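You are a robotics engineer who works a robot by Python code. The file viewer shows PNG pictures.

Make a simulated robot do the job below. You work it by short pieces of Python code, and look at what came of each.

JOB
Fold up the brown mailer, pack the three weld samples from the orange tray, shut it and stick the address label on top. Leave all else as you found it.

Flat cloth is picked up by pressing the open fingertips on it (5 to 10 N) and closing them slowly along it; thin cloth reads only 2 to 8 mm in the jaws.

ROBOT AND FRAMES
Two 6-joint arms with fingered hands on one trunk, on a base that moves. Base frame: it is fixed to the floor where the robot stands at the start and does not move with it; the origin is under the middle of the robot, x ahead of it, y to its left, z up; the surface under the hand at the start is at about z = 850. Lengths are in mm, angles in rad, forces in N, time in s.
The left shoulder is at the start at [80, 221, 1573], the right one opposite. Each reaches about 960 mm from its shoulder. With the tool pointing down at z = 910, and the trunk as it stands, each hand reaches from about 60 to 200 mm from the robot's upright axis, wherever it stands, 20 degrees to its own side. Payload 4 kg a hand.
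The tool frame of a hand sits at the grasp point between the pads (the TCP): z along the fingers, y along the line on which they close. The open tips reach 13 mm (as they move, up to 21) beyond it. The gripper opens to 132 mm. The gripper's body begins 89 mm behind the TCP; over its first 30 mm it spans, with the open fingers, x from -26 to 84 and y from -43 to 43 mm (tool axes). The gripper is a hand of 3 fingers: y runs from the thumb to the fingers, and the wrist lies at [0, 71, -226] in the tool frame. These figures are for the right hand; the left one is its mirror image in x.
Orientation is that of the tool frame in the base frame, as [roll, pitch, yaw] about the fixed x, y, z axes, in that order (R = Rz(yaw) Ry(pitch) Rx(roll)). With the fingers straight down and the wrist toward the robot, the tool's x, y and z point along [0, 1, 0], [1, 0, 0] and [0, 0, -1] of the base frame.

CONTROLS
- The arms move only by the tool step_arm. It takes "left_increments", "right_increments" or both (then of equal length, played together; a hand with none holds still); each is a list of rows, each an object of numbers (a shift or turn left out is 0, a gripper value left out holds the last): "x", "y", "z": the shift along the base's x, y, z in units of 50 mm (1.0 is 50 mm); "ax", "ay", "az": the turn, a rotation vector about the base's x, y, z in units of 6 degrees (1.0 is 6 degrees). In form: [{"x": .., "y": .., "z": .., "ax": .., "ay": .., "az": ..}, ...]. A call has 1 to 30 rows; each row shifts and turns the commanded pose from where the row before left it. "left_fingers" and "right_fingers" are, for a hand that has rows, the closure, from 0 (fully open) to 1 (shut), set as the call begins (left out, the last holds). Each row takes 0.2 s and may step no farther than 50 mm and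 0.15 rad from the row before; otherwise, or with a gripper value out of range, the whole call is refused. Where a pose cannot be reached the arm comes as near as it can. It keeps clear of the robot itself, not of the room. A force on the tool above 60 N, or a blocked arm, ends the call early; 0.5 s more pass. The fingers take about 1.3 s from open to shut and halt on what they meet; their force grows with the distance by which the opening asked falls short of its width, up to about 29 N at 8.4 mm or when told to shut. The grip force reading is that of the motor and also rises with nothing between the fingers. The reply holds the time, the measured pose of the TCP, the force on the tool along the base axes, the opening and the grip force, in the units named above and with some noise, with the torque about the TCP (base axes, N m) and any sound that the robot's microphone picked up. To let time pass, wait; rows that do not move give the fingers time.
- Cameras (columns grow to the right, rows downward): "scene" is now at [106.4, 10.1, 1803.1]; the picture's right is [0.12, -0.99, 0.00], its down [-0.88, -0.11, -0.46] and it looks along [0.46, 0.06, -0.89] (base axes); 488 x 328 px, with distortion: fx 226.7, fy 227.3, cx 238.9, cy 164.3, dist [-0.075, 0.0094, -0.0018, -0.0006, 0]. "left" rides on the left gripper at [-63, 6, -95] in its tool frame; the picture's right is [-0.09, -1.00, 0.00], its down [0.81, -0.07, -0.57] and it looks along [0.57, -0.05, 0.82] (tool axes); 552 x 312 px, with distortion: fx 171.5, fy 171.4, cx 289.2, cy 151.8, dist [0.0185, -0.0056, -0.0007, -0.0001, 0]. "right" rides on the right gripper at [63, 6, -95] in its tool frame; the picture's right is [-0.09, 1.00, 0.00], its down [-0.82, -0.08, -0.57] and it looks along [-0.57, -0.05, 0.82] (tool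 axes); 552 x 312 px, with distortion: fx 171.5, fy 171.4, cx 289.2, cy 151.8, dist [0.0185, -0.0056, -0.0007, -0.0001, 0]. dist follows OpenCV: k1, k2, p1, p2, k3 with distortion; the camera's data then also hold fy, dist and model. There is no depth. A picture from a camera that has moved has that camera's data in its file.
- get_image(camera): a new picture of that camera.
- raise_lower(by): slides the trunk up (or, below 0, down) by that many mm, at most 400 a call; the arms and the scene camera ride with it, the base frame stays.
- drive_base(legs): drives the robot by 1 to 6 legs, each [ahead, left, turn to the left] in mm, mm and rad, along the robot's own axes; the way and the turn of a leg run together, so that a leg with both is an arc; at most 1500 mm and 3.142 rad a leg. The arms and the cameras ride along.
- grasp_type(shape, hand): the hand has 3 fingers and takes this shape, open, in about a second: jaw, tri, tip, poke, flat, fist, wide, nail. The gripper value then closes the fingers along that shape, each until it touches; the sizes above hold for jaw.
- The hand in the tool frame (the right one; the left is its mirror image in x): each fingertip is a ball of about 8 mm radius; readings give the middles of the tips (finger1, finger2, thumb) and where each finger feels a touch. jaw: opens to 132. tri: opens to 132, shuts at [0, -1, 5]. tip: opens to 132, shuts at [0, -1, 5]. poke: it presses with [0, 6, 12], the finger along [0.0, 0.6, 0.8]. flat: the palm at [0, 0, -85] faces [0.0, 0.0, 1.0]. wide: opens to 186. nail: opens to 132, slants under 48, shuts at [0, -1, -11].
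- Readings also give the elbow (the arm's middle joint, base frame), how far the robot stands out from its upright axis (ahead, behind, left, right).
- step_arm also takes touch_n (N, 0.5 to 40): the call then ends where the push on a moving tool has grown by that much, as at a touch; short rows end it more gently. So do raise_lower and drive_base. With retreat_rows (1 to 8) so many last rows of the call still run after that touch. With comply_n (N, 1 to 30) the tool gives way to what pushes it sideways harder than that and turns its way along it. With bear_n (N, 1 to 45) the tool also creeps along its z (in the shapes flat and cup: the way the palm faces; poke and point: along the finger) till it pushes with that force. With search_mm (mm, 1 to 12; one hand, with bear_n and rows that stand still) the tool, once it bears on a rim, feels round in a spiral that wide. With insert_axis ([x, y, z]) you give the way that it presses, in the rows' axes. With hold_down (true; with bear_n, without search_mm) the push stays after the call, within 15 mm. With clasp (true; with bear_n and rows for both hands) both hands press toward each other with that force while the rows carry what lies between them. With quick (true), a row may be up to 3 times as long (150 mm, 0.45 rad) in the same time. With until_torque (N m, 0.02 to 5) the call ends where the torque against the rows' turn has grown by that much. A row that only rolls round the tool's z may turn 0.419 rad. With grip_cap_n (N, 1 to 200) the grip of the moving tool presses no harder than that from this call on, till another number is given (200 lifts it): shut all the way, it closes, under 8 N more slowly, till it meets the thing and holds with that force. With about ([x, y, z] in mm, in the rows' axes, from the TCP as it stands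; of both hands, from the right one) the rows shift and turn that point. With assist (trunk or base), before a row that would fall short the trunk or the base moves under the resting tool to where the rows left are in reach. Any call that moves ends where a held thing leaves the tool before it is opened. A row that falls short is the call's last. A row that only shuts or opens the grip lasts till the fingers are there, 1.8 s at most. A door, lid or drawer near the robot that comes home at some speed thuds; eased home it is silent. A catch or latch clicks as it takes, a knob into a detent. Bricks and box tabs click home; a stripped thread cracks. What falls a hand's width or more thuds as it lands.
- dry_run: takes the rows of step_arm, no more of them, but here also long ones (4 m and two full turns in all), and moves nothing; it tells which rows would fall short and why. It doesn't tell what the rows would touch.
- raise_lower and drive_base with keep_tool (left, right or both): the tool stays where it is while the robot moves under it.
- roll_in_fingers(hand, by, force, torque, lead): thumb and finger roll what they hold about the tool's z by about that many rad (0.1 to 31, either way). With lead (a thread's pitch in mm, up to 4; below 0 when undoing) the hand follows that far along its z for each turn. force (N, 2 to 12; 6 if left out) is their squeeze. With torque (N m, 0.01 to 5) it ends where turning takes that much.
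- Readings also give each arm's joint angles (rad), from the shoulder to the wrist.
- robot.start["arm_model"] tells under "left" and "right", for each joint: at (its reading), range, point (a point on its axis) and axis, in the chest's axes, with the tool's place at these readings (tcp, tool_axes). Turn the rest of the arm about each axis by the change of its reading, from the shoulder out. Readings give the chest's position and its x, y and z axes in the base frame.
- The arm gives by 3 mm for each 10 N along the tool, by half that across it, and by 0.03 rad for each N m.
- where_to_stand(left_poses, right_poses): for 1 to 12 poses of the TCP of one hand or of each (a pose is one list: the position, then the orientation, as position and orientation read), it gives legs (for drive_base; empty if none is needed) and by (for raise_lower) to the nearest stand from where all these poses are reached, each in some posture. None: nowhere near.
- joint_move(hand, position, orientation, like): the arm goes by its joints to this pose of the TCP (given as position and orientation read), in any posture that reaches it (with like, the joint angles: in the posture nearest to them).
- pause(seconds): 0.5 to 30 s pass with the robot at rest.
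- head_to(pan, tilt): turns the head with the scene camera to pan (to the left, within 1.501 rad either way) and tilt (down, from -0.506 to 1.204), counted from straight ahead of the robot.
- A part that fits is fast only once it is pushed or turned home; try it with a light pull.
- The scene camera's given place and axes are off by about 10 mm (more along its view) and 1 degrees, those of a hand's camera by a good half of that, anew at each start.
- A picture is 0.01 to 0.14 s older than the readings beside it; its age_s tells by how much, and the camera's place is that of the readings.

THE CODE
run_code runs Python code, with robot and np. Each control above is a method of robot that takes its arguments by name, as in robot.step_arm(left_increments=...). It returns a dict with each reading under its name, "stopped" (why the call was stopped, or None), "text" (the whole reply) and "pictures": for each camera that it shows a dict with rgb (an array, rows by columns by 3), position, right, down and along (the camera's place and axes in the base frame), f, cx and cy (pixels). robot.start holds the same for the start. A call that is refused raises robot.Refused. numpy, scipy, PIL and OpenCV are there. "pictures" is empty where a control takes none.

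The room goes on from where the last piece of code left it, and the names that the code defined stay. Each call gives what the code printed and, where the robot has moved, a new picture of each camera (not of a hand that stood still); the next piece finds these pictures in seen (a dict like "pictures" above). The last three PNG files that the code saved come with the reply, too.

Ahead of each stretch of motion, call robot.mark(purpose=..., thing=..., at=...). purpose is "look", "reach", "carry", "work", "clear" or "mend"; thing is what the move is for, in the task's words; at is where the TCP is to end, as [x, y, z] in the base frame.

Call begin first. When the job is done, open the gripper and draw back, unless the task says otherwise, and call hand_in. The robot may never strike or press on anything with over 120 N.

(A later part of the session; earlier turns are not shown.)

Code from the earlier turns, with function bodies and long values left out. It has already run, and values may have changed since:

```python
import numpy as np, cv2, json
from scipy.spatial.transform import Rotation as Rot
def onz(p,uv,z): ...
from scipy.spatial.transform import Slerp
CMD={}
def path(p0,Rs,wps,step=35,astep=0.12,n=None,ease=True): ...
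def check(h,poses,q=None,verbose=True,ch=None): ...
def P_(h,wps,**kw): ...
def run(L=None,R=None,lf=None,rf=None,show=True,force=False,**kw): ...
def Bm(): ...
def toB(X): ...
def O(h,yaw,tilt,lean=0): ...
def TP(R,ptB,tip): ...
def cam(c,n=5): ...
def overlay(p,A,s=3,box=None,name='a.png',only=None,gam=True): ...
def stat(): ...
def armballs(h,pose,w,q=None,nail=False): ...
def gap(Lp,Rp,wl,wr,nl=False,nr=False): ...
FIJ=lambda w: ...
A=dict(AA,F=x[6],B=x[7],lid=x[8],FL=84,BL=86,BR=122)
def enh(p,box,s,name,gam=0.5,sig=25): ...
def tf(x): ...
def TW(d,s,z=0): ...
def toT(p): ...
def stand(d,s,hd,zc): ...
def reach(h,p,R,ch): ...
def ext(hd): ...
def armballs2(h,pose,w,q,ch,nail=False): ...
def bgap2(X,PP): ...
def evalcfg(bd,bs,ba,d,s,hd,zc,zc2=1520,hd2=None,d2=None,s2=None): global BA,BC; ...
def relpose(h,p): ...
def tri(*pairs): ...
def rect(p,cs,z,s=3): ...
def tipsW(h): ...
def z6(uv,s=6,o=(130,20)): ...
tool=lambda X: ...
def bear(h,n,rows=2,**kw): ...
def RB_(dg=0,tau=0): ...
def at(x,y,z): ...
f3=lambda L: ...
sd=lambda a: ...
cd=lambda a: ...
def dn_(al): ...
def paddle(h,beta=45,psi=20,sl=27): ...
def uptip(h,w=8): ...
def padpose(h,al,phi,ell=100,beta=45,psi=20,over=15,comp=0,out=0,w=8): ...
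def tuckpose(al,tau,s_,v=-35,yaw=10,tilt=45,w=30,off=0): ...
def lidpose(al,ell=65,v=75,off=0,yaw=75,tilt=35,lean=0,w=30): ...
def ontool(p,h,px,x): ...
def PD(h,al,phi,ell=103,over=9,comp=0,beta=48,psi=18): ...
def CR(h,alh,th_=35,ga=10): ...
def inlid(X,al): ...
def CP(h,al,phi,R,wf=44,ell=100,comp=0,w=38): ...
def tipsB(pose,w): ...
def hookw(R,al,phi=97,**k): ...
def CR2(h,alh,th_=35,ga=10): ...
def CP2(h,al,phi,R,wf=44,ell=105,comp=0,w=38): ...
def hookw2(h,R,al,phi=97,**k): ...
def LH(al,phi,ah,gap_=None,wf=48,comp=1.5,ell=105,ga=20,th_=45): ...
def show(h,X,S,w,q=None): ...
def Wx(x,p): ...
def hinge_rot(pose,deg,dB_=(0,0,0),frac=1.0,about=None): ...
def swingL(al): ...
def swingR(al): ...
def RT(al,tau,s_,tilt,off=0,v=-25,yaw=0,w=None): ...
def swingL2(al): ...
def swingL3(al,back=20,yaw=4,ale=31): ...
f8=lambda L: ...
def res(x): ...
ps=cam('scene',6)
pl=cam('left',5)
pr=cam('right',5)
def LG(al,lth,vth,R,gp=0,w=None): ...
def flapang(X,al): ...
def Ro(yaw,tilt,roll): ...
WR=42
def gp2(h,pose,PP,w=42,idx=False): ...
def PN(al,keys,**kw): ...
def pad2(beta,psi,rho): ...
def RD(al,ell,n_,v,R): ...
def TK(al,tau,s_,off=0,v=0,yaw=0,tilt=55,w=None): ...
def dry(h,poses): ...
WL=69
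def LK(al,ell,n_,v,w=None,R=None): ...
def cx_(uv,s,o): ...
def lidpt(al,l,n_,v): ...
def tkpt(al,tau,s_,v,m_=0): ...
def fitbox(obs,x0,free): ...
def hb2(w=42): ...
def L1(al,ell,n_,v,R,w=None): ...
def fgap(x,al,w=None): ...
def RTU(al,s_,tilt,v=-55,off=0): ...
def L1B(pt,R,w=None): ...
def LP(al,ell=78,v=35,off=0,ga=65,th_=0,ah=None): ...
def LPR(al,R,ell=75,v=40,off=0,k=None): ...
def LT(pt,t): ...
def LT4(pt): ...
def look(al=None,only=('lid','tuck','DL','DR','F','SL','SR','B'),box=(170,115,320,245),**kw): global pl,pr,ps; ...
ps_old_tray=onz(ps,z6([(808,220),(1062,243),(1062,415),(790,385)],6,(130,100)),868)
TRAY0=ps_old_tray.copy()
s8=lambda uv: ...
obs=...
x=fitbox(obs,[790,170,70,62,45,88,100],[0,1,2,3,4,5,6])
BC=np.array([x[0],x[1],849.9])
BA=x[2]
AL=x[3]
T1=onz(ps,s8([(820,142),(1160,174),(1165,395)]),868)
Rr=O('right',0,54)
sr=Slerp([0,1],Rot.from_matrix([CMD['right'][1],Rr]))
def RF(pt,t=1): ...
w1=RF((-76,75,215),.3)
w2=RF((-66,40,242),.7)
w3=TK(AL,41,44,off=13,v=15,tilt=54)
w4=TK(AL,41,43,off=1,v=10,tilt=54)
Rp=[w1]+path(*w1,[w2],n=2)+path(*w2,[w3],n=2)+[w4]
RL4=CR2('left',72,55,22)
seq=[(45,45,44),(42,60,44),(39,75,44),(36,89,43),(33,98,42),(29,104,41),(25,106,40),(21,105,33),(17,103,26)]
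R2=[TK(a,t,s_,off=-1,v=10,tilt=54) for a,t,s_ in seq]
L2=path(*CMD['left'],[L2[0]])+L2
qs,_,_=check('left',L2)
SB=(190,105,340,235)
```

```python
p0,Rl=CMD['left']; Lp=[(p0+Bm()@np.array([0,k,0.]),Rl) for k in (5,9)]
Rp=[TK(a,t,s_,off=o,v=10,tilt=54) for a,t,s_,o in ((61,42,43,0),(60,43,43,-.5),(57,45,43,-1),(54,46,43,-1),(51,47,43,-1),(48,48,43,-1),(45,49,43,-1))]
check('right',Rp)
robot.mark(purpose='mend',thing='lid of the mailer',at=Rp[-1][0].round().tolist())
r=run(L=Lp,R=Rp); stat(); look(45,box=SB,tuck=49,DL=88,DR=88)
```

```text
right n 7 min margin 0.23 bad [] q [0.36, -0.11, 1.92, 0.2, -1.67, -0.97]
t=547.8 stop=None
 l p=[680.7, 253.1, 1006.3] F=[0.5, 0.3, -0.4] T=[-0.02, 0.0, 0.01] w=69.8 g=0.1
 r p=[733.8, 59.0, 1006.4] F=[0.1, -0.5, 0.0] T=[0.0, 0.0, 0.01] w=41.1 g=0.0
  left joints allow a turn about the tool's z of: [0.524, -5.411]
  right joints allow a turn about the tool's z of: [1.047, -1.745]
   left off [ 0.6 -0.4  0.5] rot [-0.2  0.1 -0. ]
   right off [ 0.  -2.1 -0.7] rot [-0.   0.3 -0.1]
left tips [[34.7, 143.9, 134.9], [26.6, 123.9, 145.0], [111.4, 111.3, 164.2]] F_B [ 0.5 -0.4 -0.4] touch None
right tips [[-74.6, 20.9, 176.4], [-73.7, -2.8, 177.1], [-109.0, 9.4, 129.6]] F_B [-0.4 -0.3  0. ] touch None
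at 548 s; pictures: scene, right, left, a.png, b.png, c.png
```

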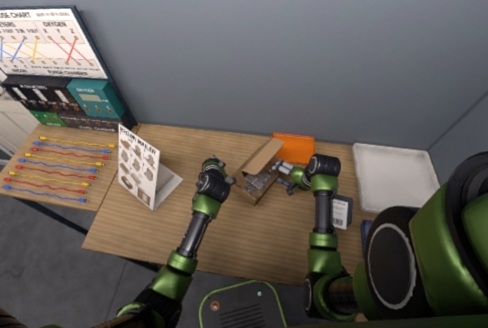

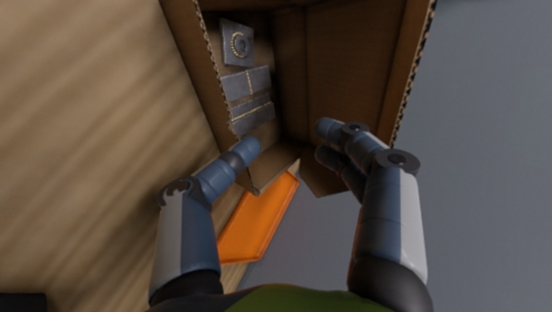

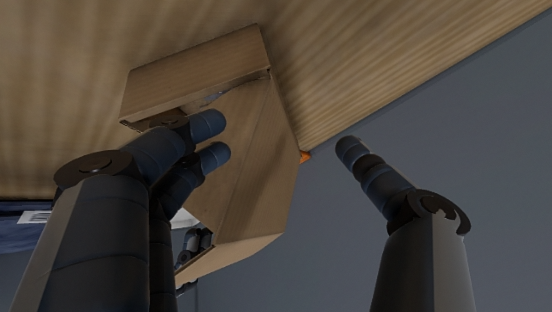

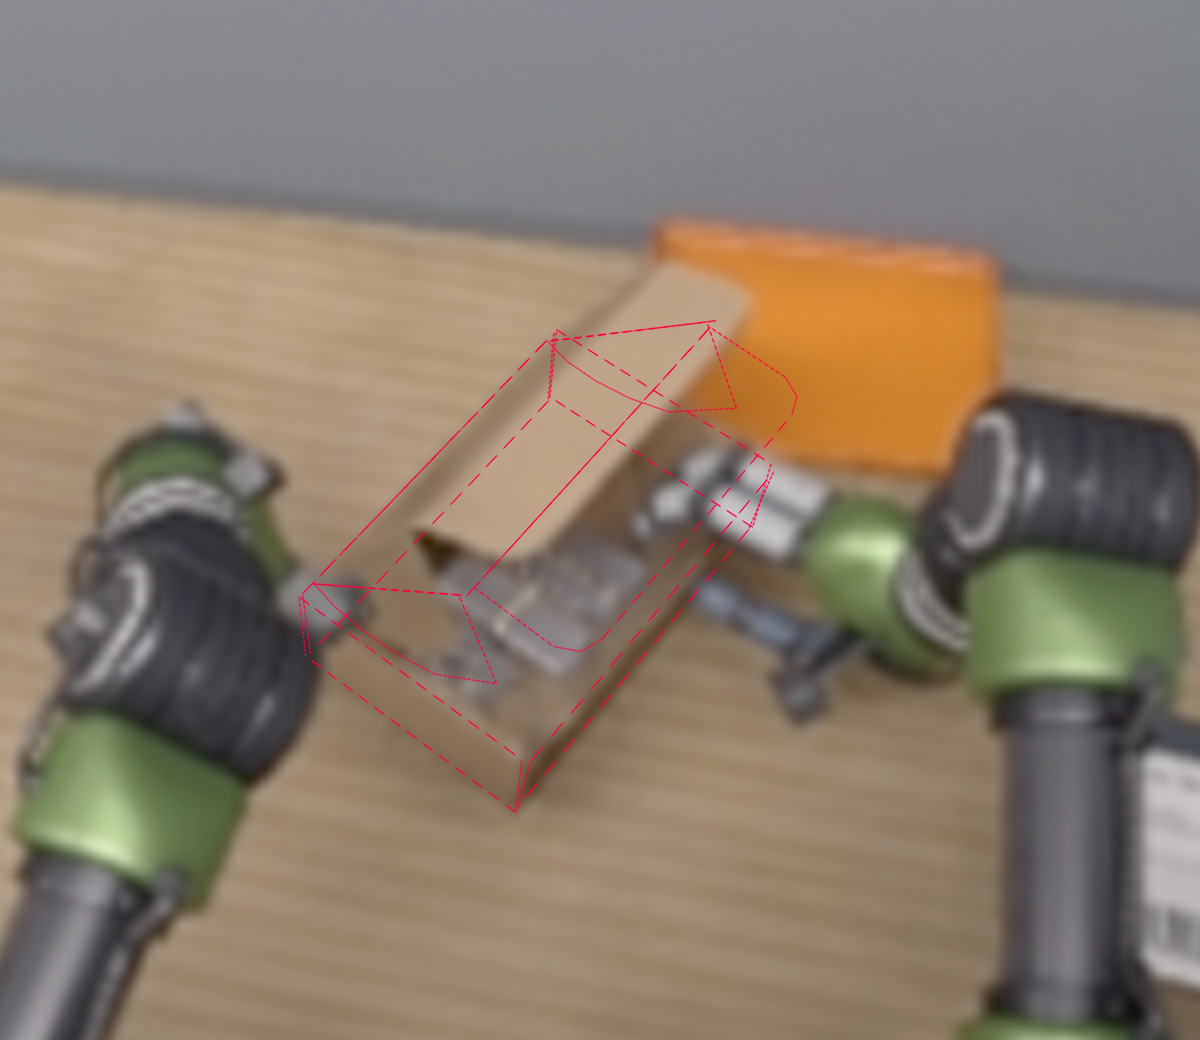

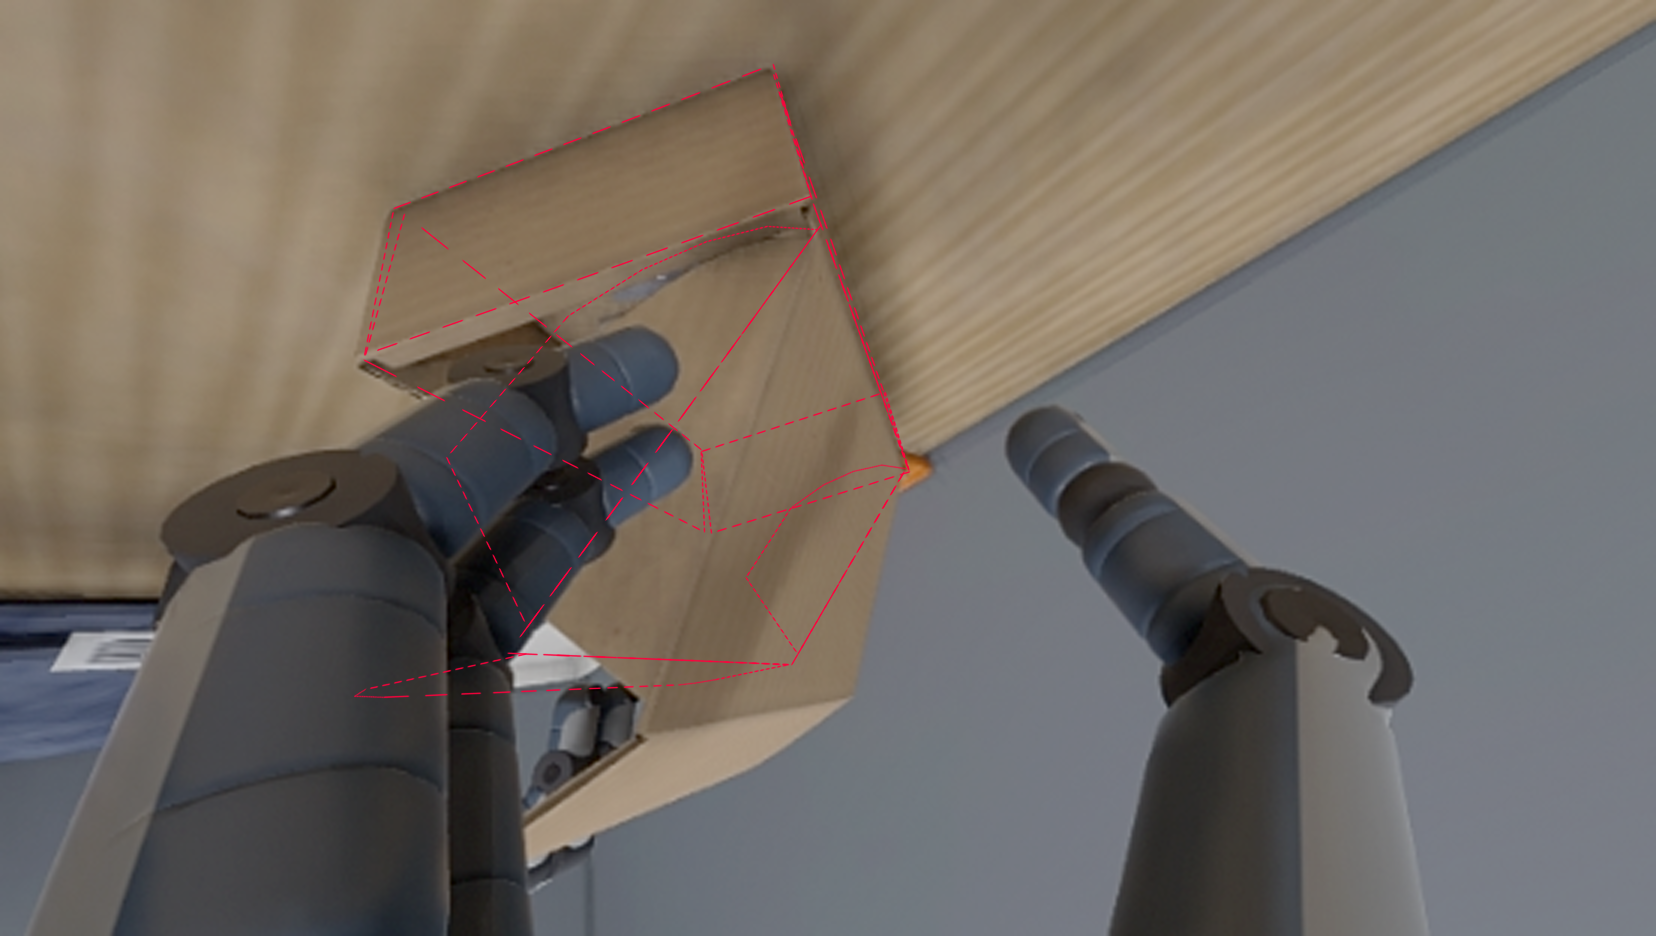

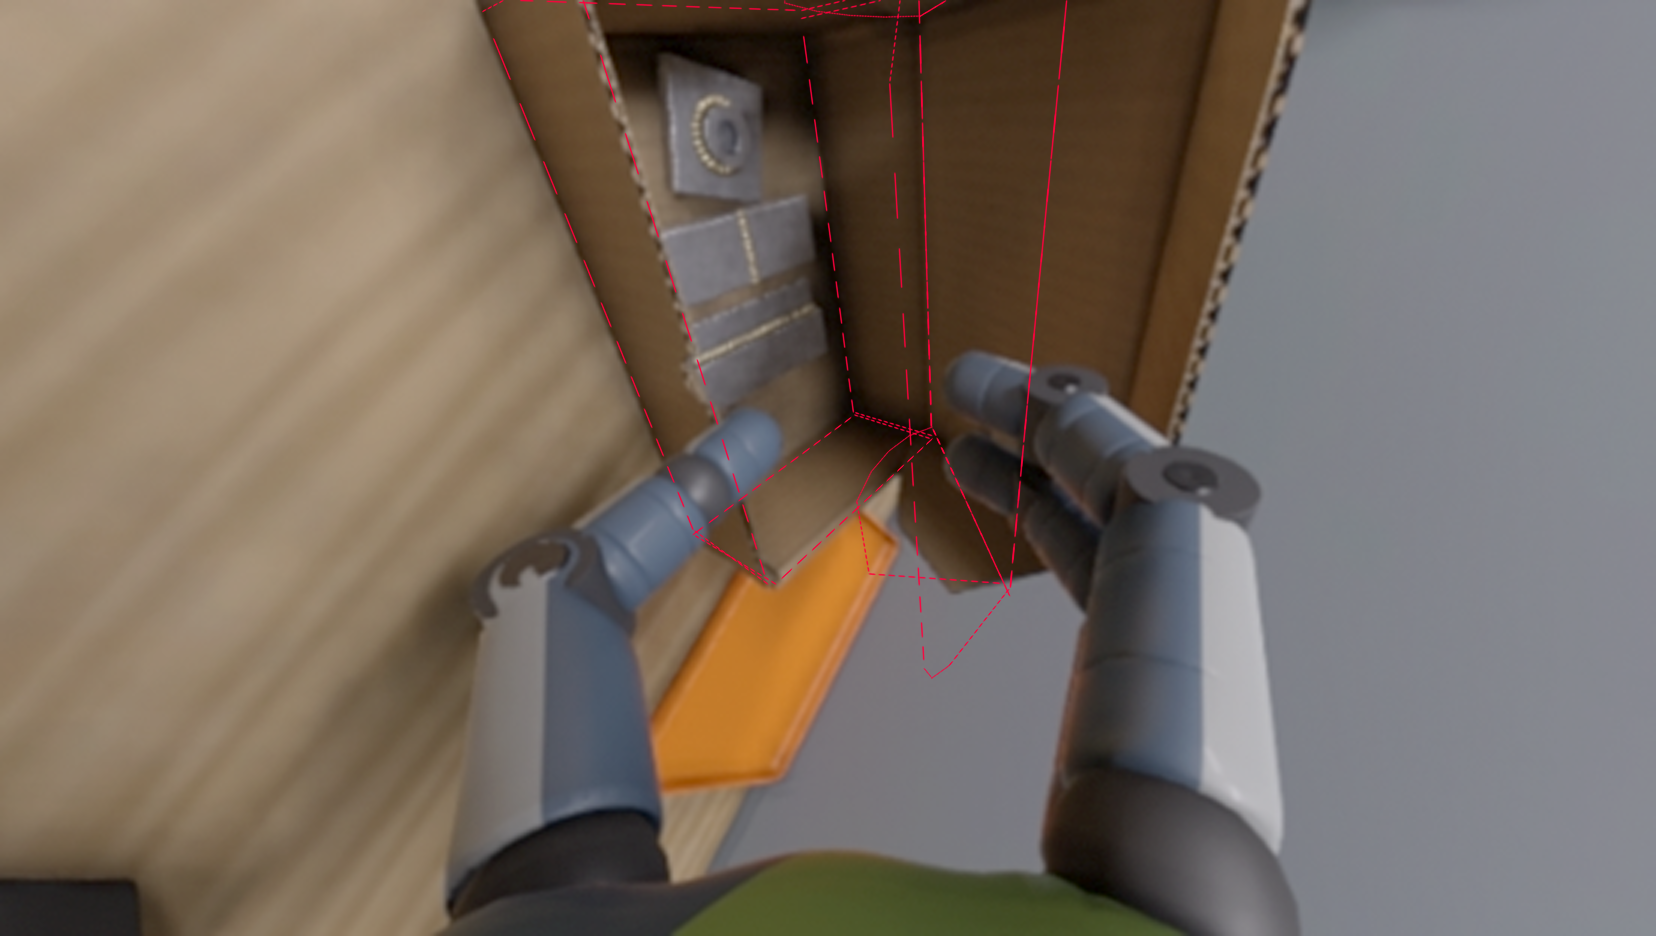

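```python
pl=cam('left',12); pr=cam('right',12)
enh(pl,(185,50,295,125),12,'a.png'); enh(pr,(270,120,350,205),12,'b.png')
obs=[(pl,f3((393,208)),(-75,117,0),1),(pl,f3((358,358)),(-75,117,71),1),(pl,f3((813,195)),(75,117,71),1),(pl,f3((773,66)),(75,117,0),1),(pl,f3((645,738)),lambda x:lidpt(x[3],146,-1,105),1),(pl,f3((853,698)),lambda x:lidpt(x[3],146,-1,-104),1),
 (pr,f3((697,535)),(-75.5,-113,0),1),(pr,f3((775,585)),(-77,-115,70),1),(pr,f3((955,592)),lambda x:lidpt(x[3],120,59*sd(x[5]),-104.5-59*cd(x[5])),1),(pr,f3((895,520)),lambda x:lidpt(x[3],63,58.5*sd(x[5]),-104.5-58.5*cd(x[5])),.5),
 (ps,cx_((752,300),8,(190,105)),lambda x:tkpt(x[3],x[4],58,-93),1),(ps,cx_((522,557),8,(190,105)),lambda x:tkpt(x[3],x[4],58,93),1)]
x=fitbox(obs,[BC[0],BC[1],BA,61,42,80,85],[0,1,2,3,4,5])
overlay(pl,dict(A,lid=180-A['B']-x[3],DL=80),s=6,box=(110,10,330,290),name='c.png',only=['DL','SL1'])
```

```text
fit [776.  144.6  70.2  61.9  45.   82.3  85. ] res [-0.1, -0.5, 0.8, 0.3, -1.0, 1.1, -0.7, -1.6, 0.5, -1.9, 1.0, -1.1, -2.1, -0.9, -0.2, 1.0, -0.4, -0.0, 0.6, 0.0, -0.2, 0.1, 0.2, -0.2]
at 548 s; pictures: a.png, b.png, c.png
```

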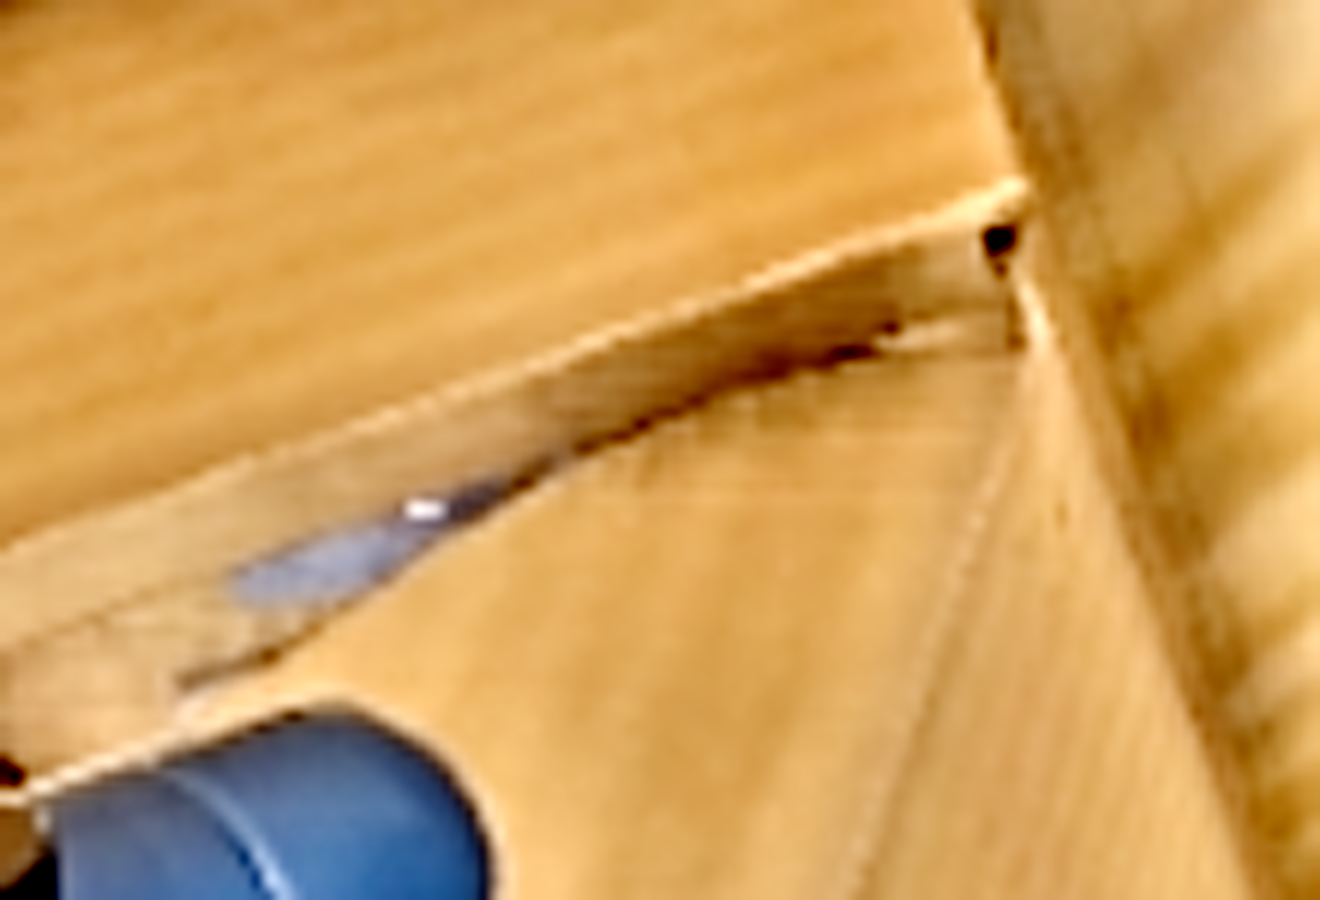

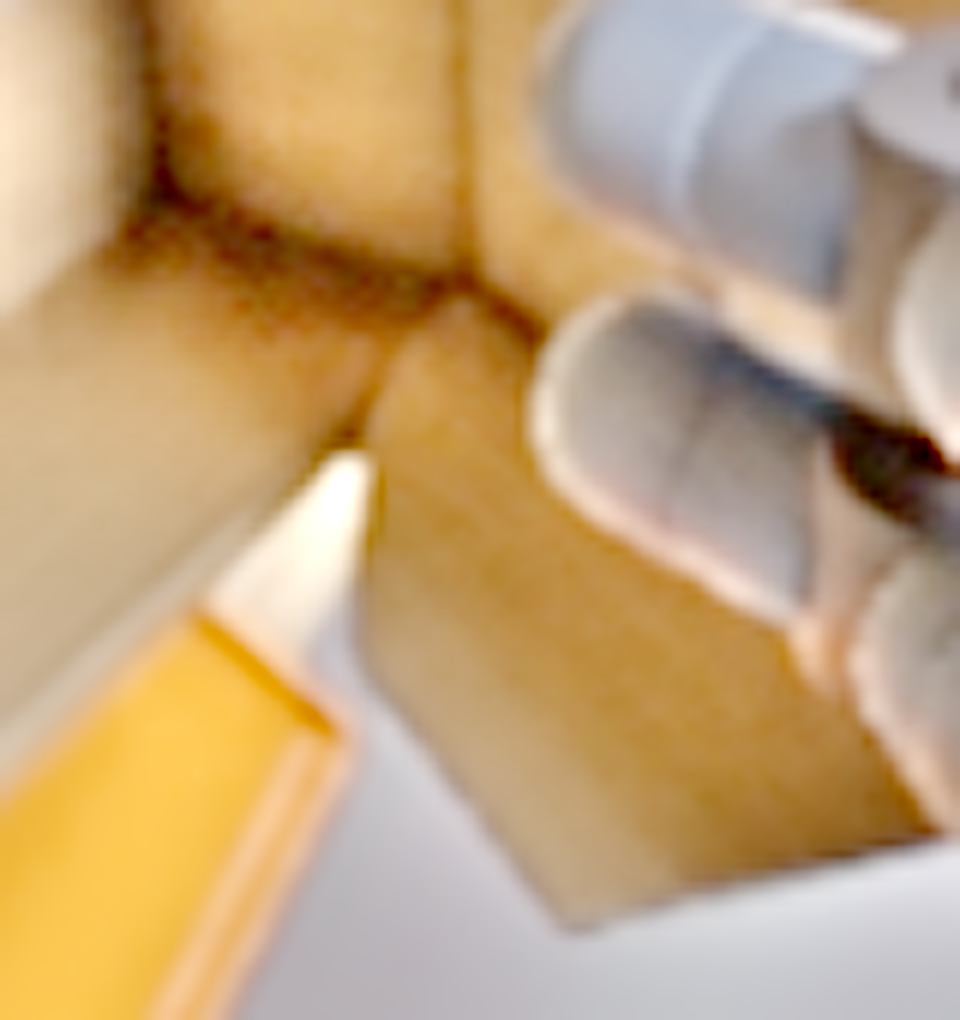

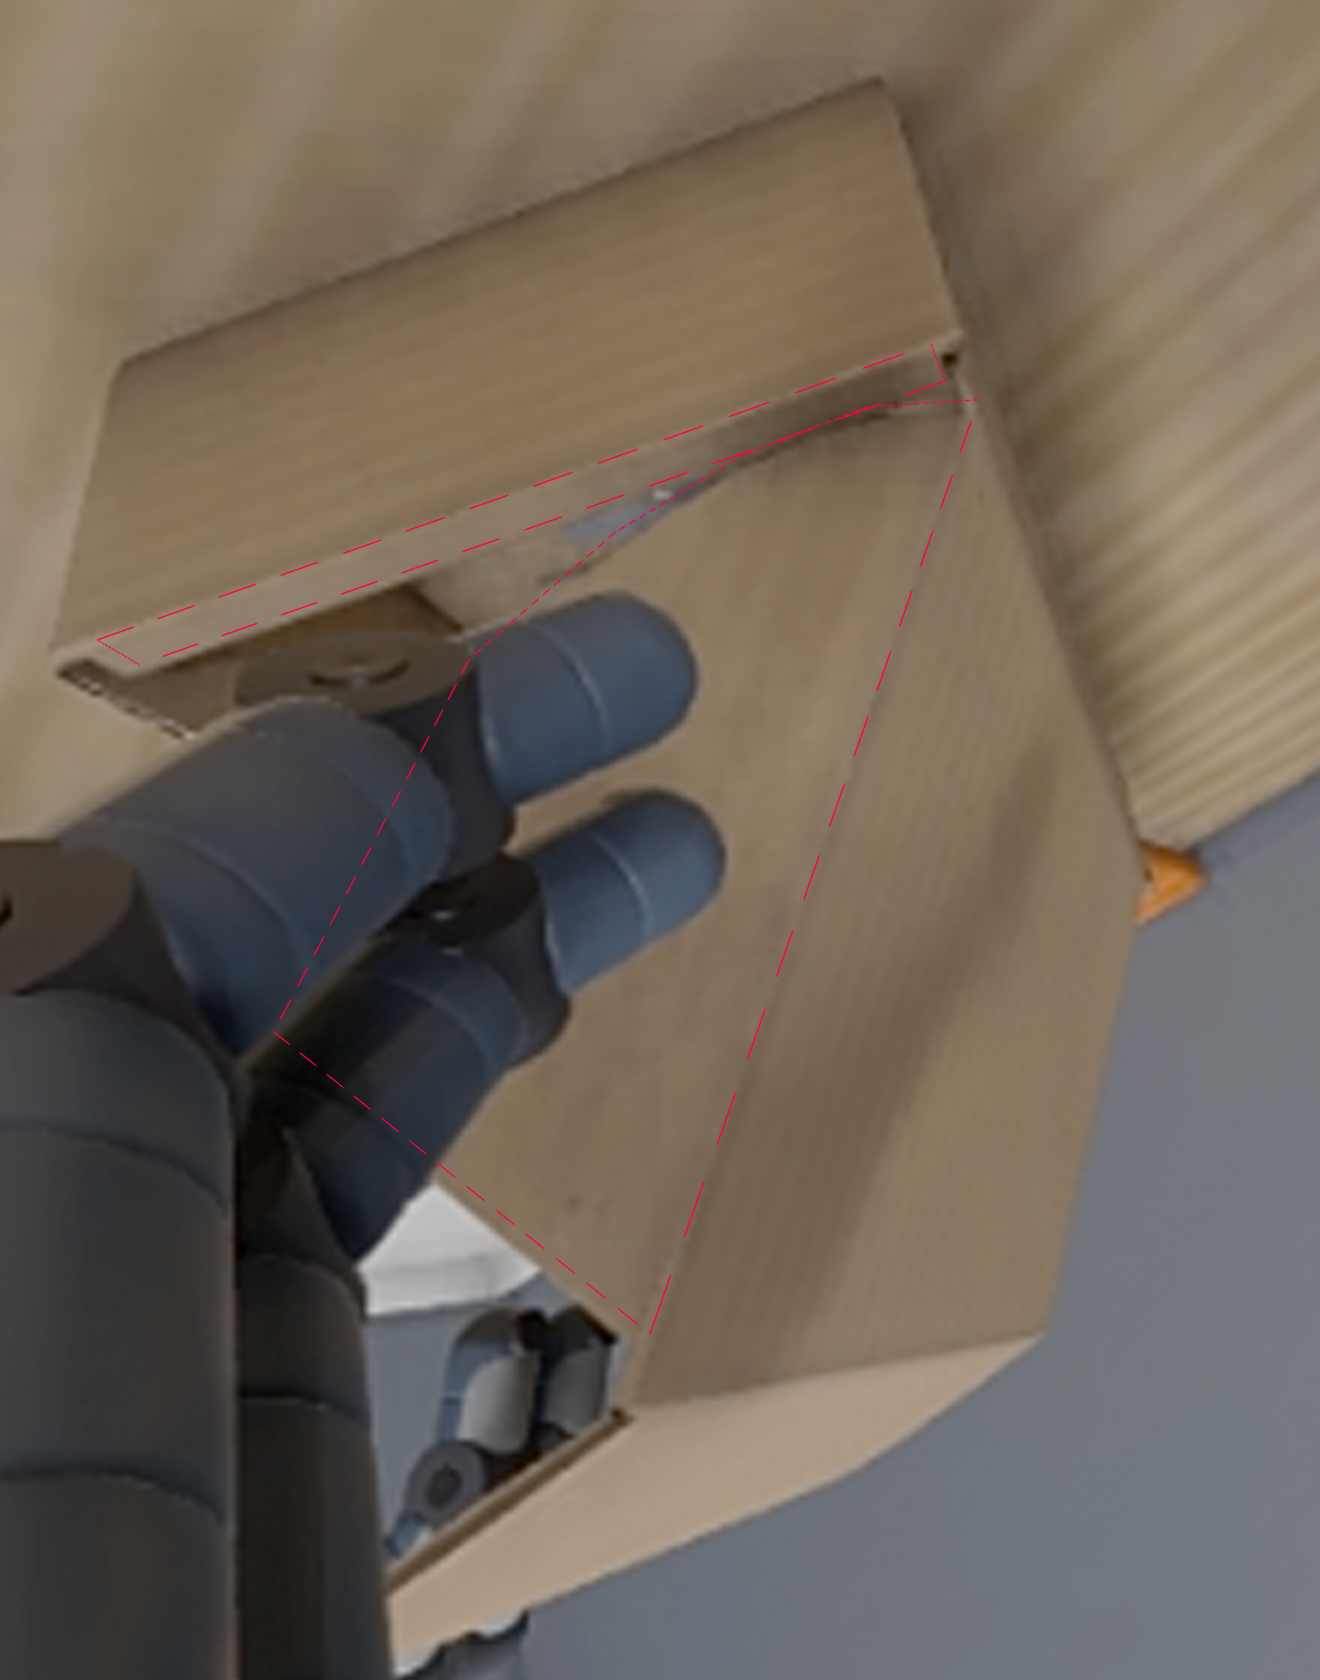

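```python
BC=np.array([x[0],x[1],849.9]); BA=x[2]; AL=62; A.update(lid=180-A['B']-AL,tuck=45,DL=82,DR=82); WL=42
RL=CR2('left',70,53,20); RP=pad2(40,25,50)
for a,lt_ in ((62,92),(55,86),(48,80),(42,75),(38,72)):
    x_=LG(a,lt_,94,RL,gp=-1.5); y_=RD(a,104+(62-a)*.2,37,-106.5,RP)
    print(a,flapang(tipsB(x_,WL)[:2],a),tipsB(x_,WL)[:,2].round(0),gp2('left',x_,PN(a,('tuck','SL1'))),gp2('right',y_,PN(a,('tuck','lid','SR1'))))
# approach
sl5=Slerp([0,1],Rot.from_matrix([CMD['left'][1],RL]))
xa=LG(AL,92,113,RL,gp=3.5); Lp=P_('left',[(CMD['left'][0]+Bm()@np.array([-8,9,-2.]),sl5(.3).as_matrix()),xa],n=10)
for x_ in Lp: print('L',gp2('left',x_,PN(AL,('lid','DL','SL1'),DL=78)))
sr=Slerp([0,1],Rot.from_matrix([CMD['right'][1],RP]))
w1=RD(AL,165,88,-70,sr(.3).as_matrix()); w2=RD(AL,135,80,-140,sr(.75).as_matrix()); w3=RD(AL,106,42,-138,RP)
Rp=P_('right',[w1,w2,w3],n=10); qs,_,_=check('right',Rp); check('left',Lp); dry('right',Rp); dry('left',Lp)
for y_,q in zip(Rp,qs):
    B_=armballs('right',y_,WR,q); print('R',gp2('right',y_,PN(AL,('lid','tuck','DR','SR1','F'),DR=78)),'wall gap',round(706-(toT(B_[:,:3])[:,0]+B_[:,3]).max()),'low',round((B_[:,2]-B_[:,3]).min()-850))
```

```text
62 [(107, 48, 101), (92, 48, 79)] [140. 129. 154.] {'tuck': 36.5, 'SL1': 50.8} {'lid': 11.1, 'tuck': 26.6, 'SR1': 37.5}
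55 [(108, 46, 101), (92, 47, 79)] [130. 119. 144.] {'tuck': 38.5, 'SL1': 40.9} {'lid': 10.9, 'tuck': 24.9, 'SR1': 34.3}
48 [(108, 43, 102), (92, 46, 79)] [120. 109. 134.] {'tuck': 35.4, 'SL1': 30.8} {'lid': 11.0, 'tuck': 23.5, 'SR1': 23.7}
42 [(109, 40, 103), (93, 45, 78)] [111. 100. 125.] {'tuck': 32.6, 'SL1': 22.4} {'lid': 11.3, 'tuck': 21.0, 'SR1': 13.9}
38 [(109, 37, 104), (93, 43, 78)] [106.  94. 120.] {'tuck': 30.9, 'SL1': 17.1} {'lid': 11.6, 'tuck': 19.2, 'SR1': 7.0}
L {'lid': 13.4, 'DL': 13.3, 'SL1': 65.2}
L {'lid': 18.1, 'DL': 17.1, 'SL1': 66.2}
L {'lid': 18.3, 'DL': 15.3, 'SL1': 65.3}
L {'lid': 19.1, 'DL': 13.1, 'SL1': 64.3}
L {'lid': 20.9, 'DL': 11.0, 'SL1': 63.2}
L {'lid': 23.5, 'DL': 8.8, 'SL1': 62.2}
L {'lid': 21.8, 'DL': 6.6, 'SL1': 61.1}
L {'lid': 16.4, 'DL': 4.5, 'SL1': 60.1}
L {'lid': 10.9, 'DL': 2.3, 'SL1': 59.1}
L {'lid': 5.5, 'DL': 0.1, 'SL1': 58.1}
right n 10 min margin 0.38 bad [] q [0.46, 0.68, 0.59, 0.52, -0.97, -2.33]
left n 10 min margin 0.86 bad [] q [-0.7, 0.0, 1.7, -0.73, -0.77, -1.78]
every row is in reach
right fingertips at the last pose, as now bent (base frame): [[910.0, 95.0, 971.0], [927.0, 107.0, 983.0], [958.0, 83.0, 937.0]]
every row is in reach
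left fingertips at the last pose, as now bent (base frame): [[633.0, 179.0, 977.0], [646.0, 162.0, 988.0], [693.0, 233.0, 1010.0]]
R {'F': 50.5, 'lid': 70.4, 'tuck': 20.3, 'DR': 89.0, 'SR1': 97.7} wall gap 279 low 114
R {'F': 42.3, 'lid': 70.7, 'tuck': 24.5, 'DR': 62.7, 'SR1': 67.3} wall gap 254 low 106
R {'F': 34.3, 'lid': 71.6, 'tuck': 29.6, 'DR': 39.2, 'SR1': 42.2} wall gap 229 low 98
R {'F': 26.3, 'lid': 67.9, 'tuck': 32.7, 'DR': 23.4, 'SR1': 29.6} wall gap 209 low 92
R {'F': 26.9, 'lid': 63.7, 'tuck': 37.3, 'DR': 13.4, 'SR1': 26.6} wall gap 192 low 89
R {'F': 39.9, 'lid': 63.6, 'tuck': 45.5, 'DR': 14.8, 'SR1': 36.6} wall gap 172 low 85
R {'F': 58.5, 'lid': 67.5, 'tuck': 55.6, 'DR': 19.3, 'SR1': 53.5} wall gap 144 low 82
R {'F': 67.4, 'lid': 65.5, 'tuck': 59.8, 'DR': 18.8, 'SR1': 55.3} wall gap 121 low 80
R {'F': 77.2, 'lid': 51.3, 'tuck': 54.4, 'DR': 10.8, 'SR1': 52.4} wall gap 102 low 79
R {'F': 78.8, 'lid': 39.8, 'tuck': 53.0, 'DR': 13.0, 'SR1': 49.5} wall gap 84 low 79
at 548 s; pictures: scene
```

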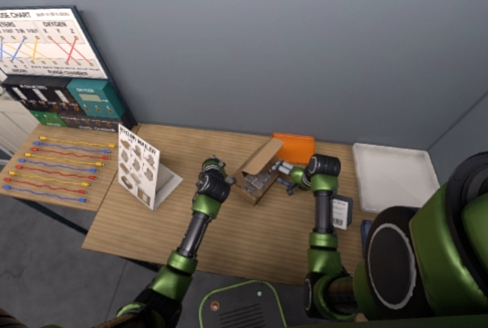

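```python
w3=RD(AL,106,41,-132,RP); w2=RD(AL,135,80,-136,sr(.75).as_matrix()); Rp=P_('right',[w1,w2,w3],n=10)
xa=LG(AL,92,114.5,RL,gp=4); Lp=P_('left',[(CMD['left'][0]+Bm()@np.array([-8,9,-2.]),sl5(.3).as_matrix()),xa],n=10)
_,bad,m=check('right',Rp+[RD(62,104,37,-106,RP),RD(52,106,37,-106,RP),RD(42,108,36,-107,RP)]); assert not bad
robot.mark(purpose='mend',thing='dust flaps of the mailer',at=Rp[-1][0].round().tolist())
r=run(L=Lp,R=Rp,lf=1-WL/132); stat(); look(AL,box=SB)
```

```text
right n 13 min margin 0.38 bad [] q [0.46, 0.55, 0.74, 0.52, -0.99, -2.32]
t=551.3 stop=None
 l p=[662.1, 201.6, 1001.3] F=[0.3, 0.1, 0.1] T=[0.0, -0.01, -0.02] w=41.0 g=0.0
 r p=[932.8, 89.6, 961.5] F=[0.8, 0.4, -1.0] T=[-0.02, 0.0, 0.0] w=41.1 g=0.0
  left joints allow a turn about the tool's z of: [0.524, -5.236]
  right joints allow a turn about the tool's z of: [0.349, -0.524]
   left off [ 0.1 -1.8  0.9] rot [0.1 0.1 0.1]
   right off [ 0.1 -3.3  0.7] rot [ 0.3  0.1 -0.4]
left tips [[-3.2, 142.8, 132.7], [-15.1, 125.6, 142.9], [42.6, 114.0, 157.7]] F_B [ 0.2 -0.2  0.1] touch None
right tips [[-2.1, -137.7, 122.8], [14.6, -149.2, 135.2], [3.2, -185.6, 88.4]] F_B [ 0.6 -0.6 -1. ] touch None
at 551 s; pictures: scene, right, left, a.png, b.png, c.png
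```

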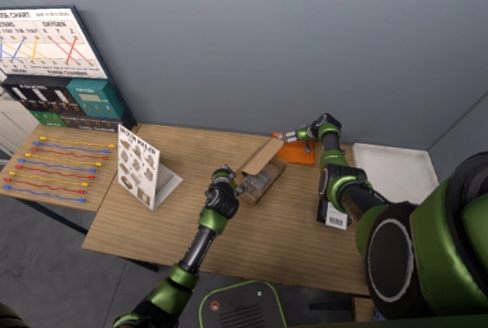

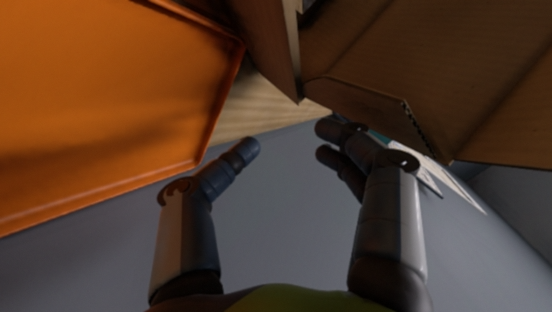

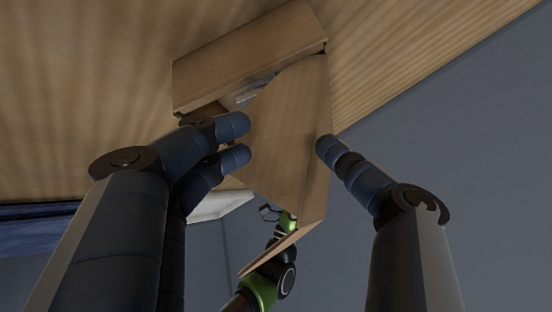

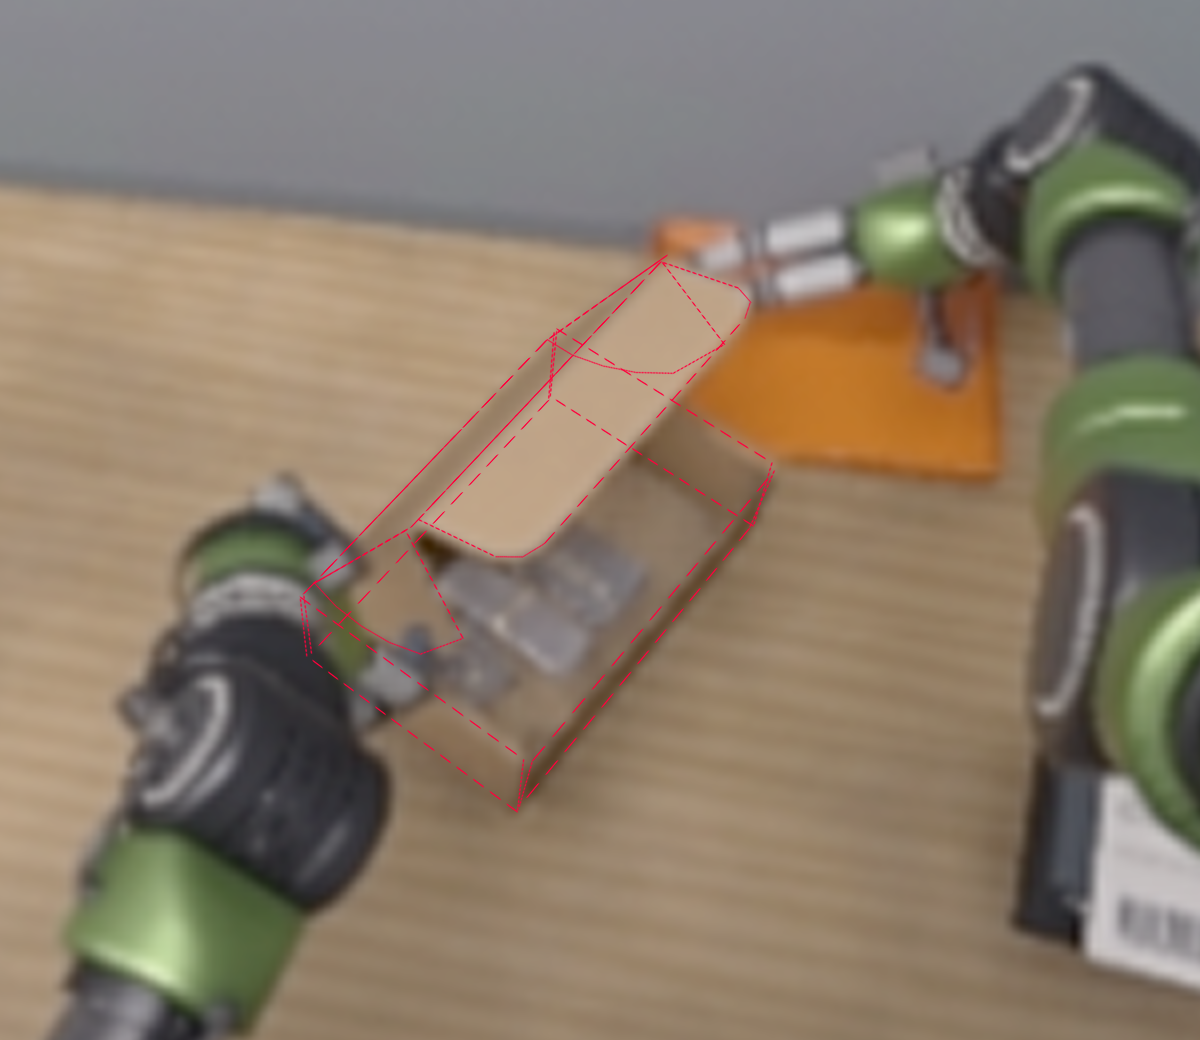

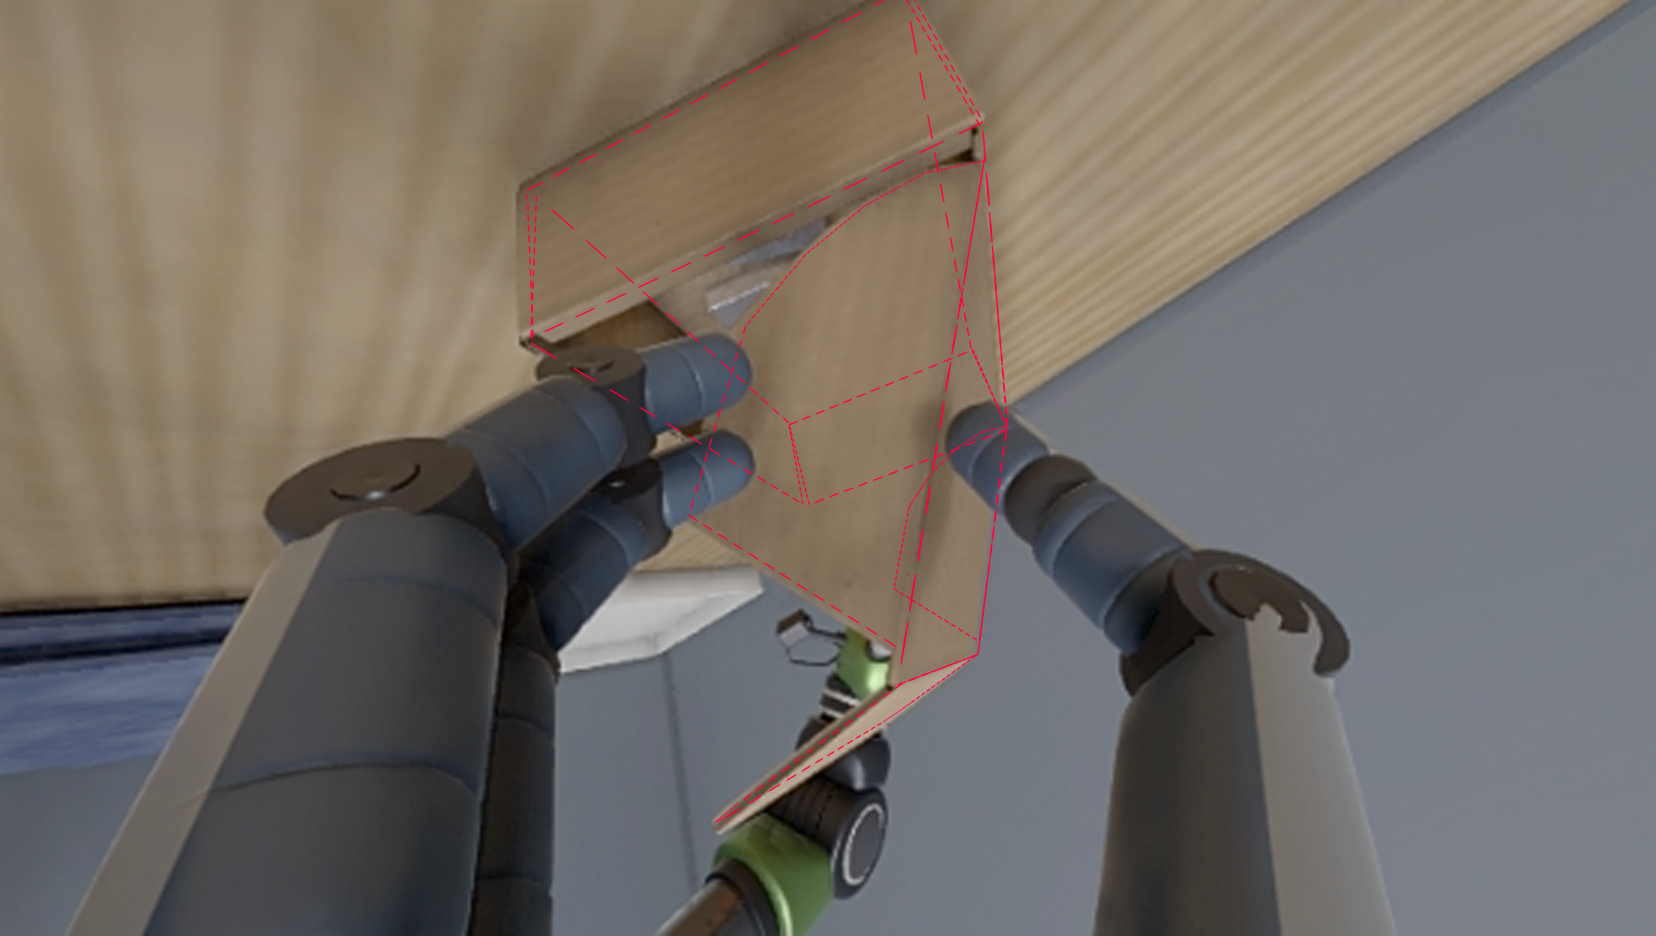

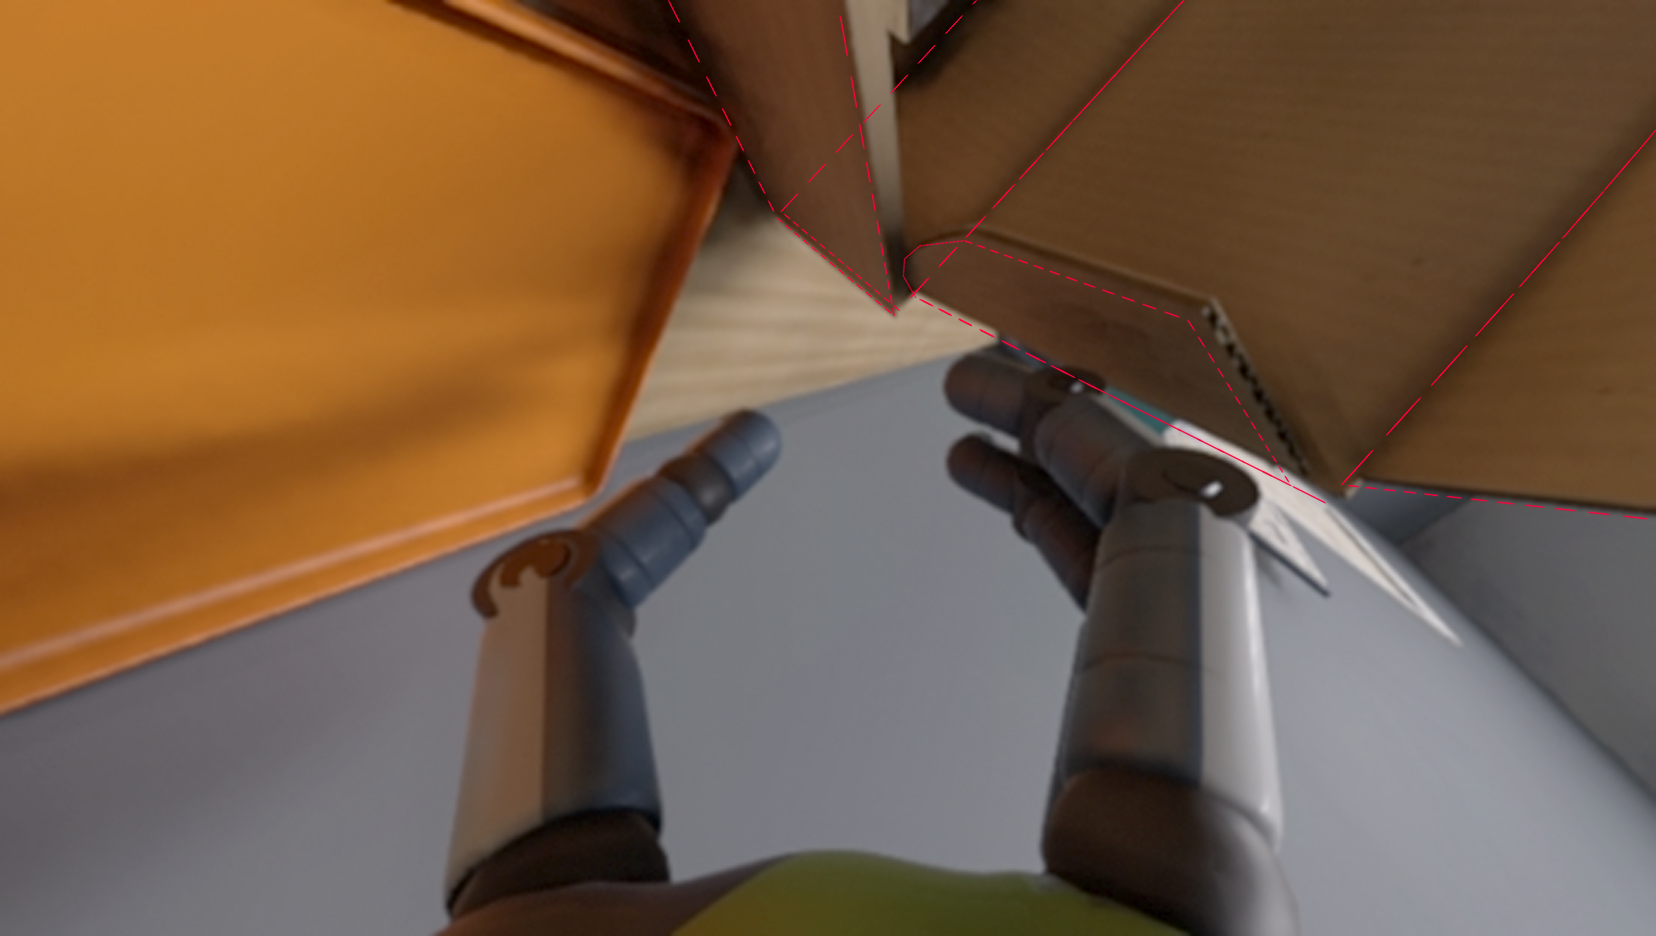

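```python
Lp=[LG(62,92,v,RL,gp=g_) for v,g_ in ((107,3.5),(100,3),(95,2),(94,0))]+[LG(a,92-(62-a)*.85,94.5,RL,gp=-2) for a in (60,57.5,55,52)]
Rp=[RD(62,105,n_,v,RP) for n_,v in ((40,-122),(39,-113),(38,-107),(38,-106))]+[RD(a,104+(62-a)*.2,37.5,-106,RP) for a in (60,57.5,55,52)]
check('left',Lp); check('right',Rp)
robot.mark(purpose='work',thing='dust flaps and lid of the mailer',at=Lp[-1][0].round().tolist())
r=run(L=Lp,R=Rp); stat(); look(52,box=SB,DL=99,DR=100)
```

```text
left n 8 min margin 0.88 bad [] q [-0.74, 0.04, 1.61, -0.8, -0.76, -1.68]
right n 8 min margin 0.70 bad [] q [0.45, 0.54, 0.81, 0.49, -1.03, -2.27]
t=553.5 stop=None
 l p=[675.6, 182.6, 982.5] F=[-0.9, 0.9, 1.0] T=[0.06, -0.05, -0.01] w=43.5 g=0.0
 r p=[906.8, 91.7, 945.9] F=[1.6, -0.3, 0.1] T=[0.03, 0.05, 0.04] w=41.1 g=0.1
  left_touch: [None, [16.6, 28.1, 13.7], [1.1, -23.5, 7.3]]
  right_touch: [[14.8, 49.3, -6.9], None, None]
  left joints allow a turn about the tool's z of: [0.524, -5.236]
  right joints allow a turn about the tool's z of: [0.698, -0.524]
   left off [-0.4 -0.7 -0.7] rot [0.2 0.1 0. ]
   right off [ 1.5 -1.6 -1. ] rot [ 0.3  0.1 -0.2]
left tips [[-16.4, 123.7, 113.9], [-30.7, 105.8, 123.8], [29.2, 93.9, 138.9]] F_B [0.5 1.2 1. ] touch [None, [-29.6, 96.8, 120.1], [22.6, 94.3, 134.7]]
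right tips [[-9.2, -111.9, 107.1], [7.7, -124.0, 119.6], [-3.6, -160.4, 72.8]] F_B [ 0.3 -1.6  0.1] touch [[-18.4, -101.1, 126.6], None, None]
at 553 s; pictures: scene, right, left, a.png, b.png, c.png
```

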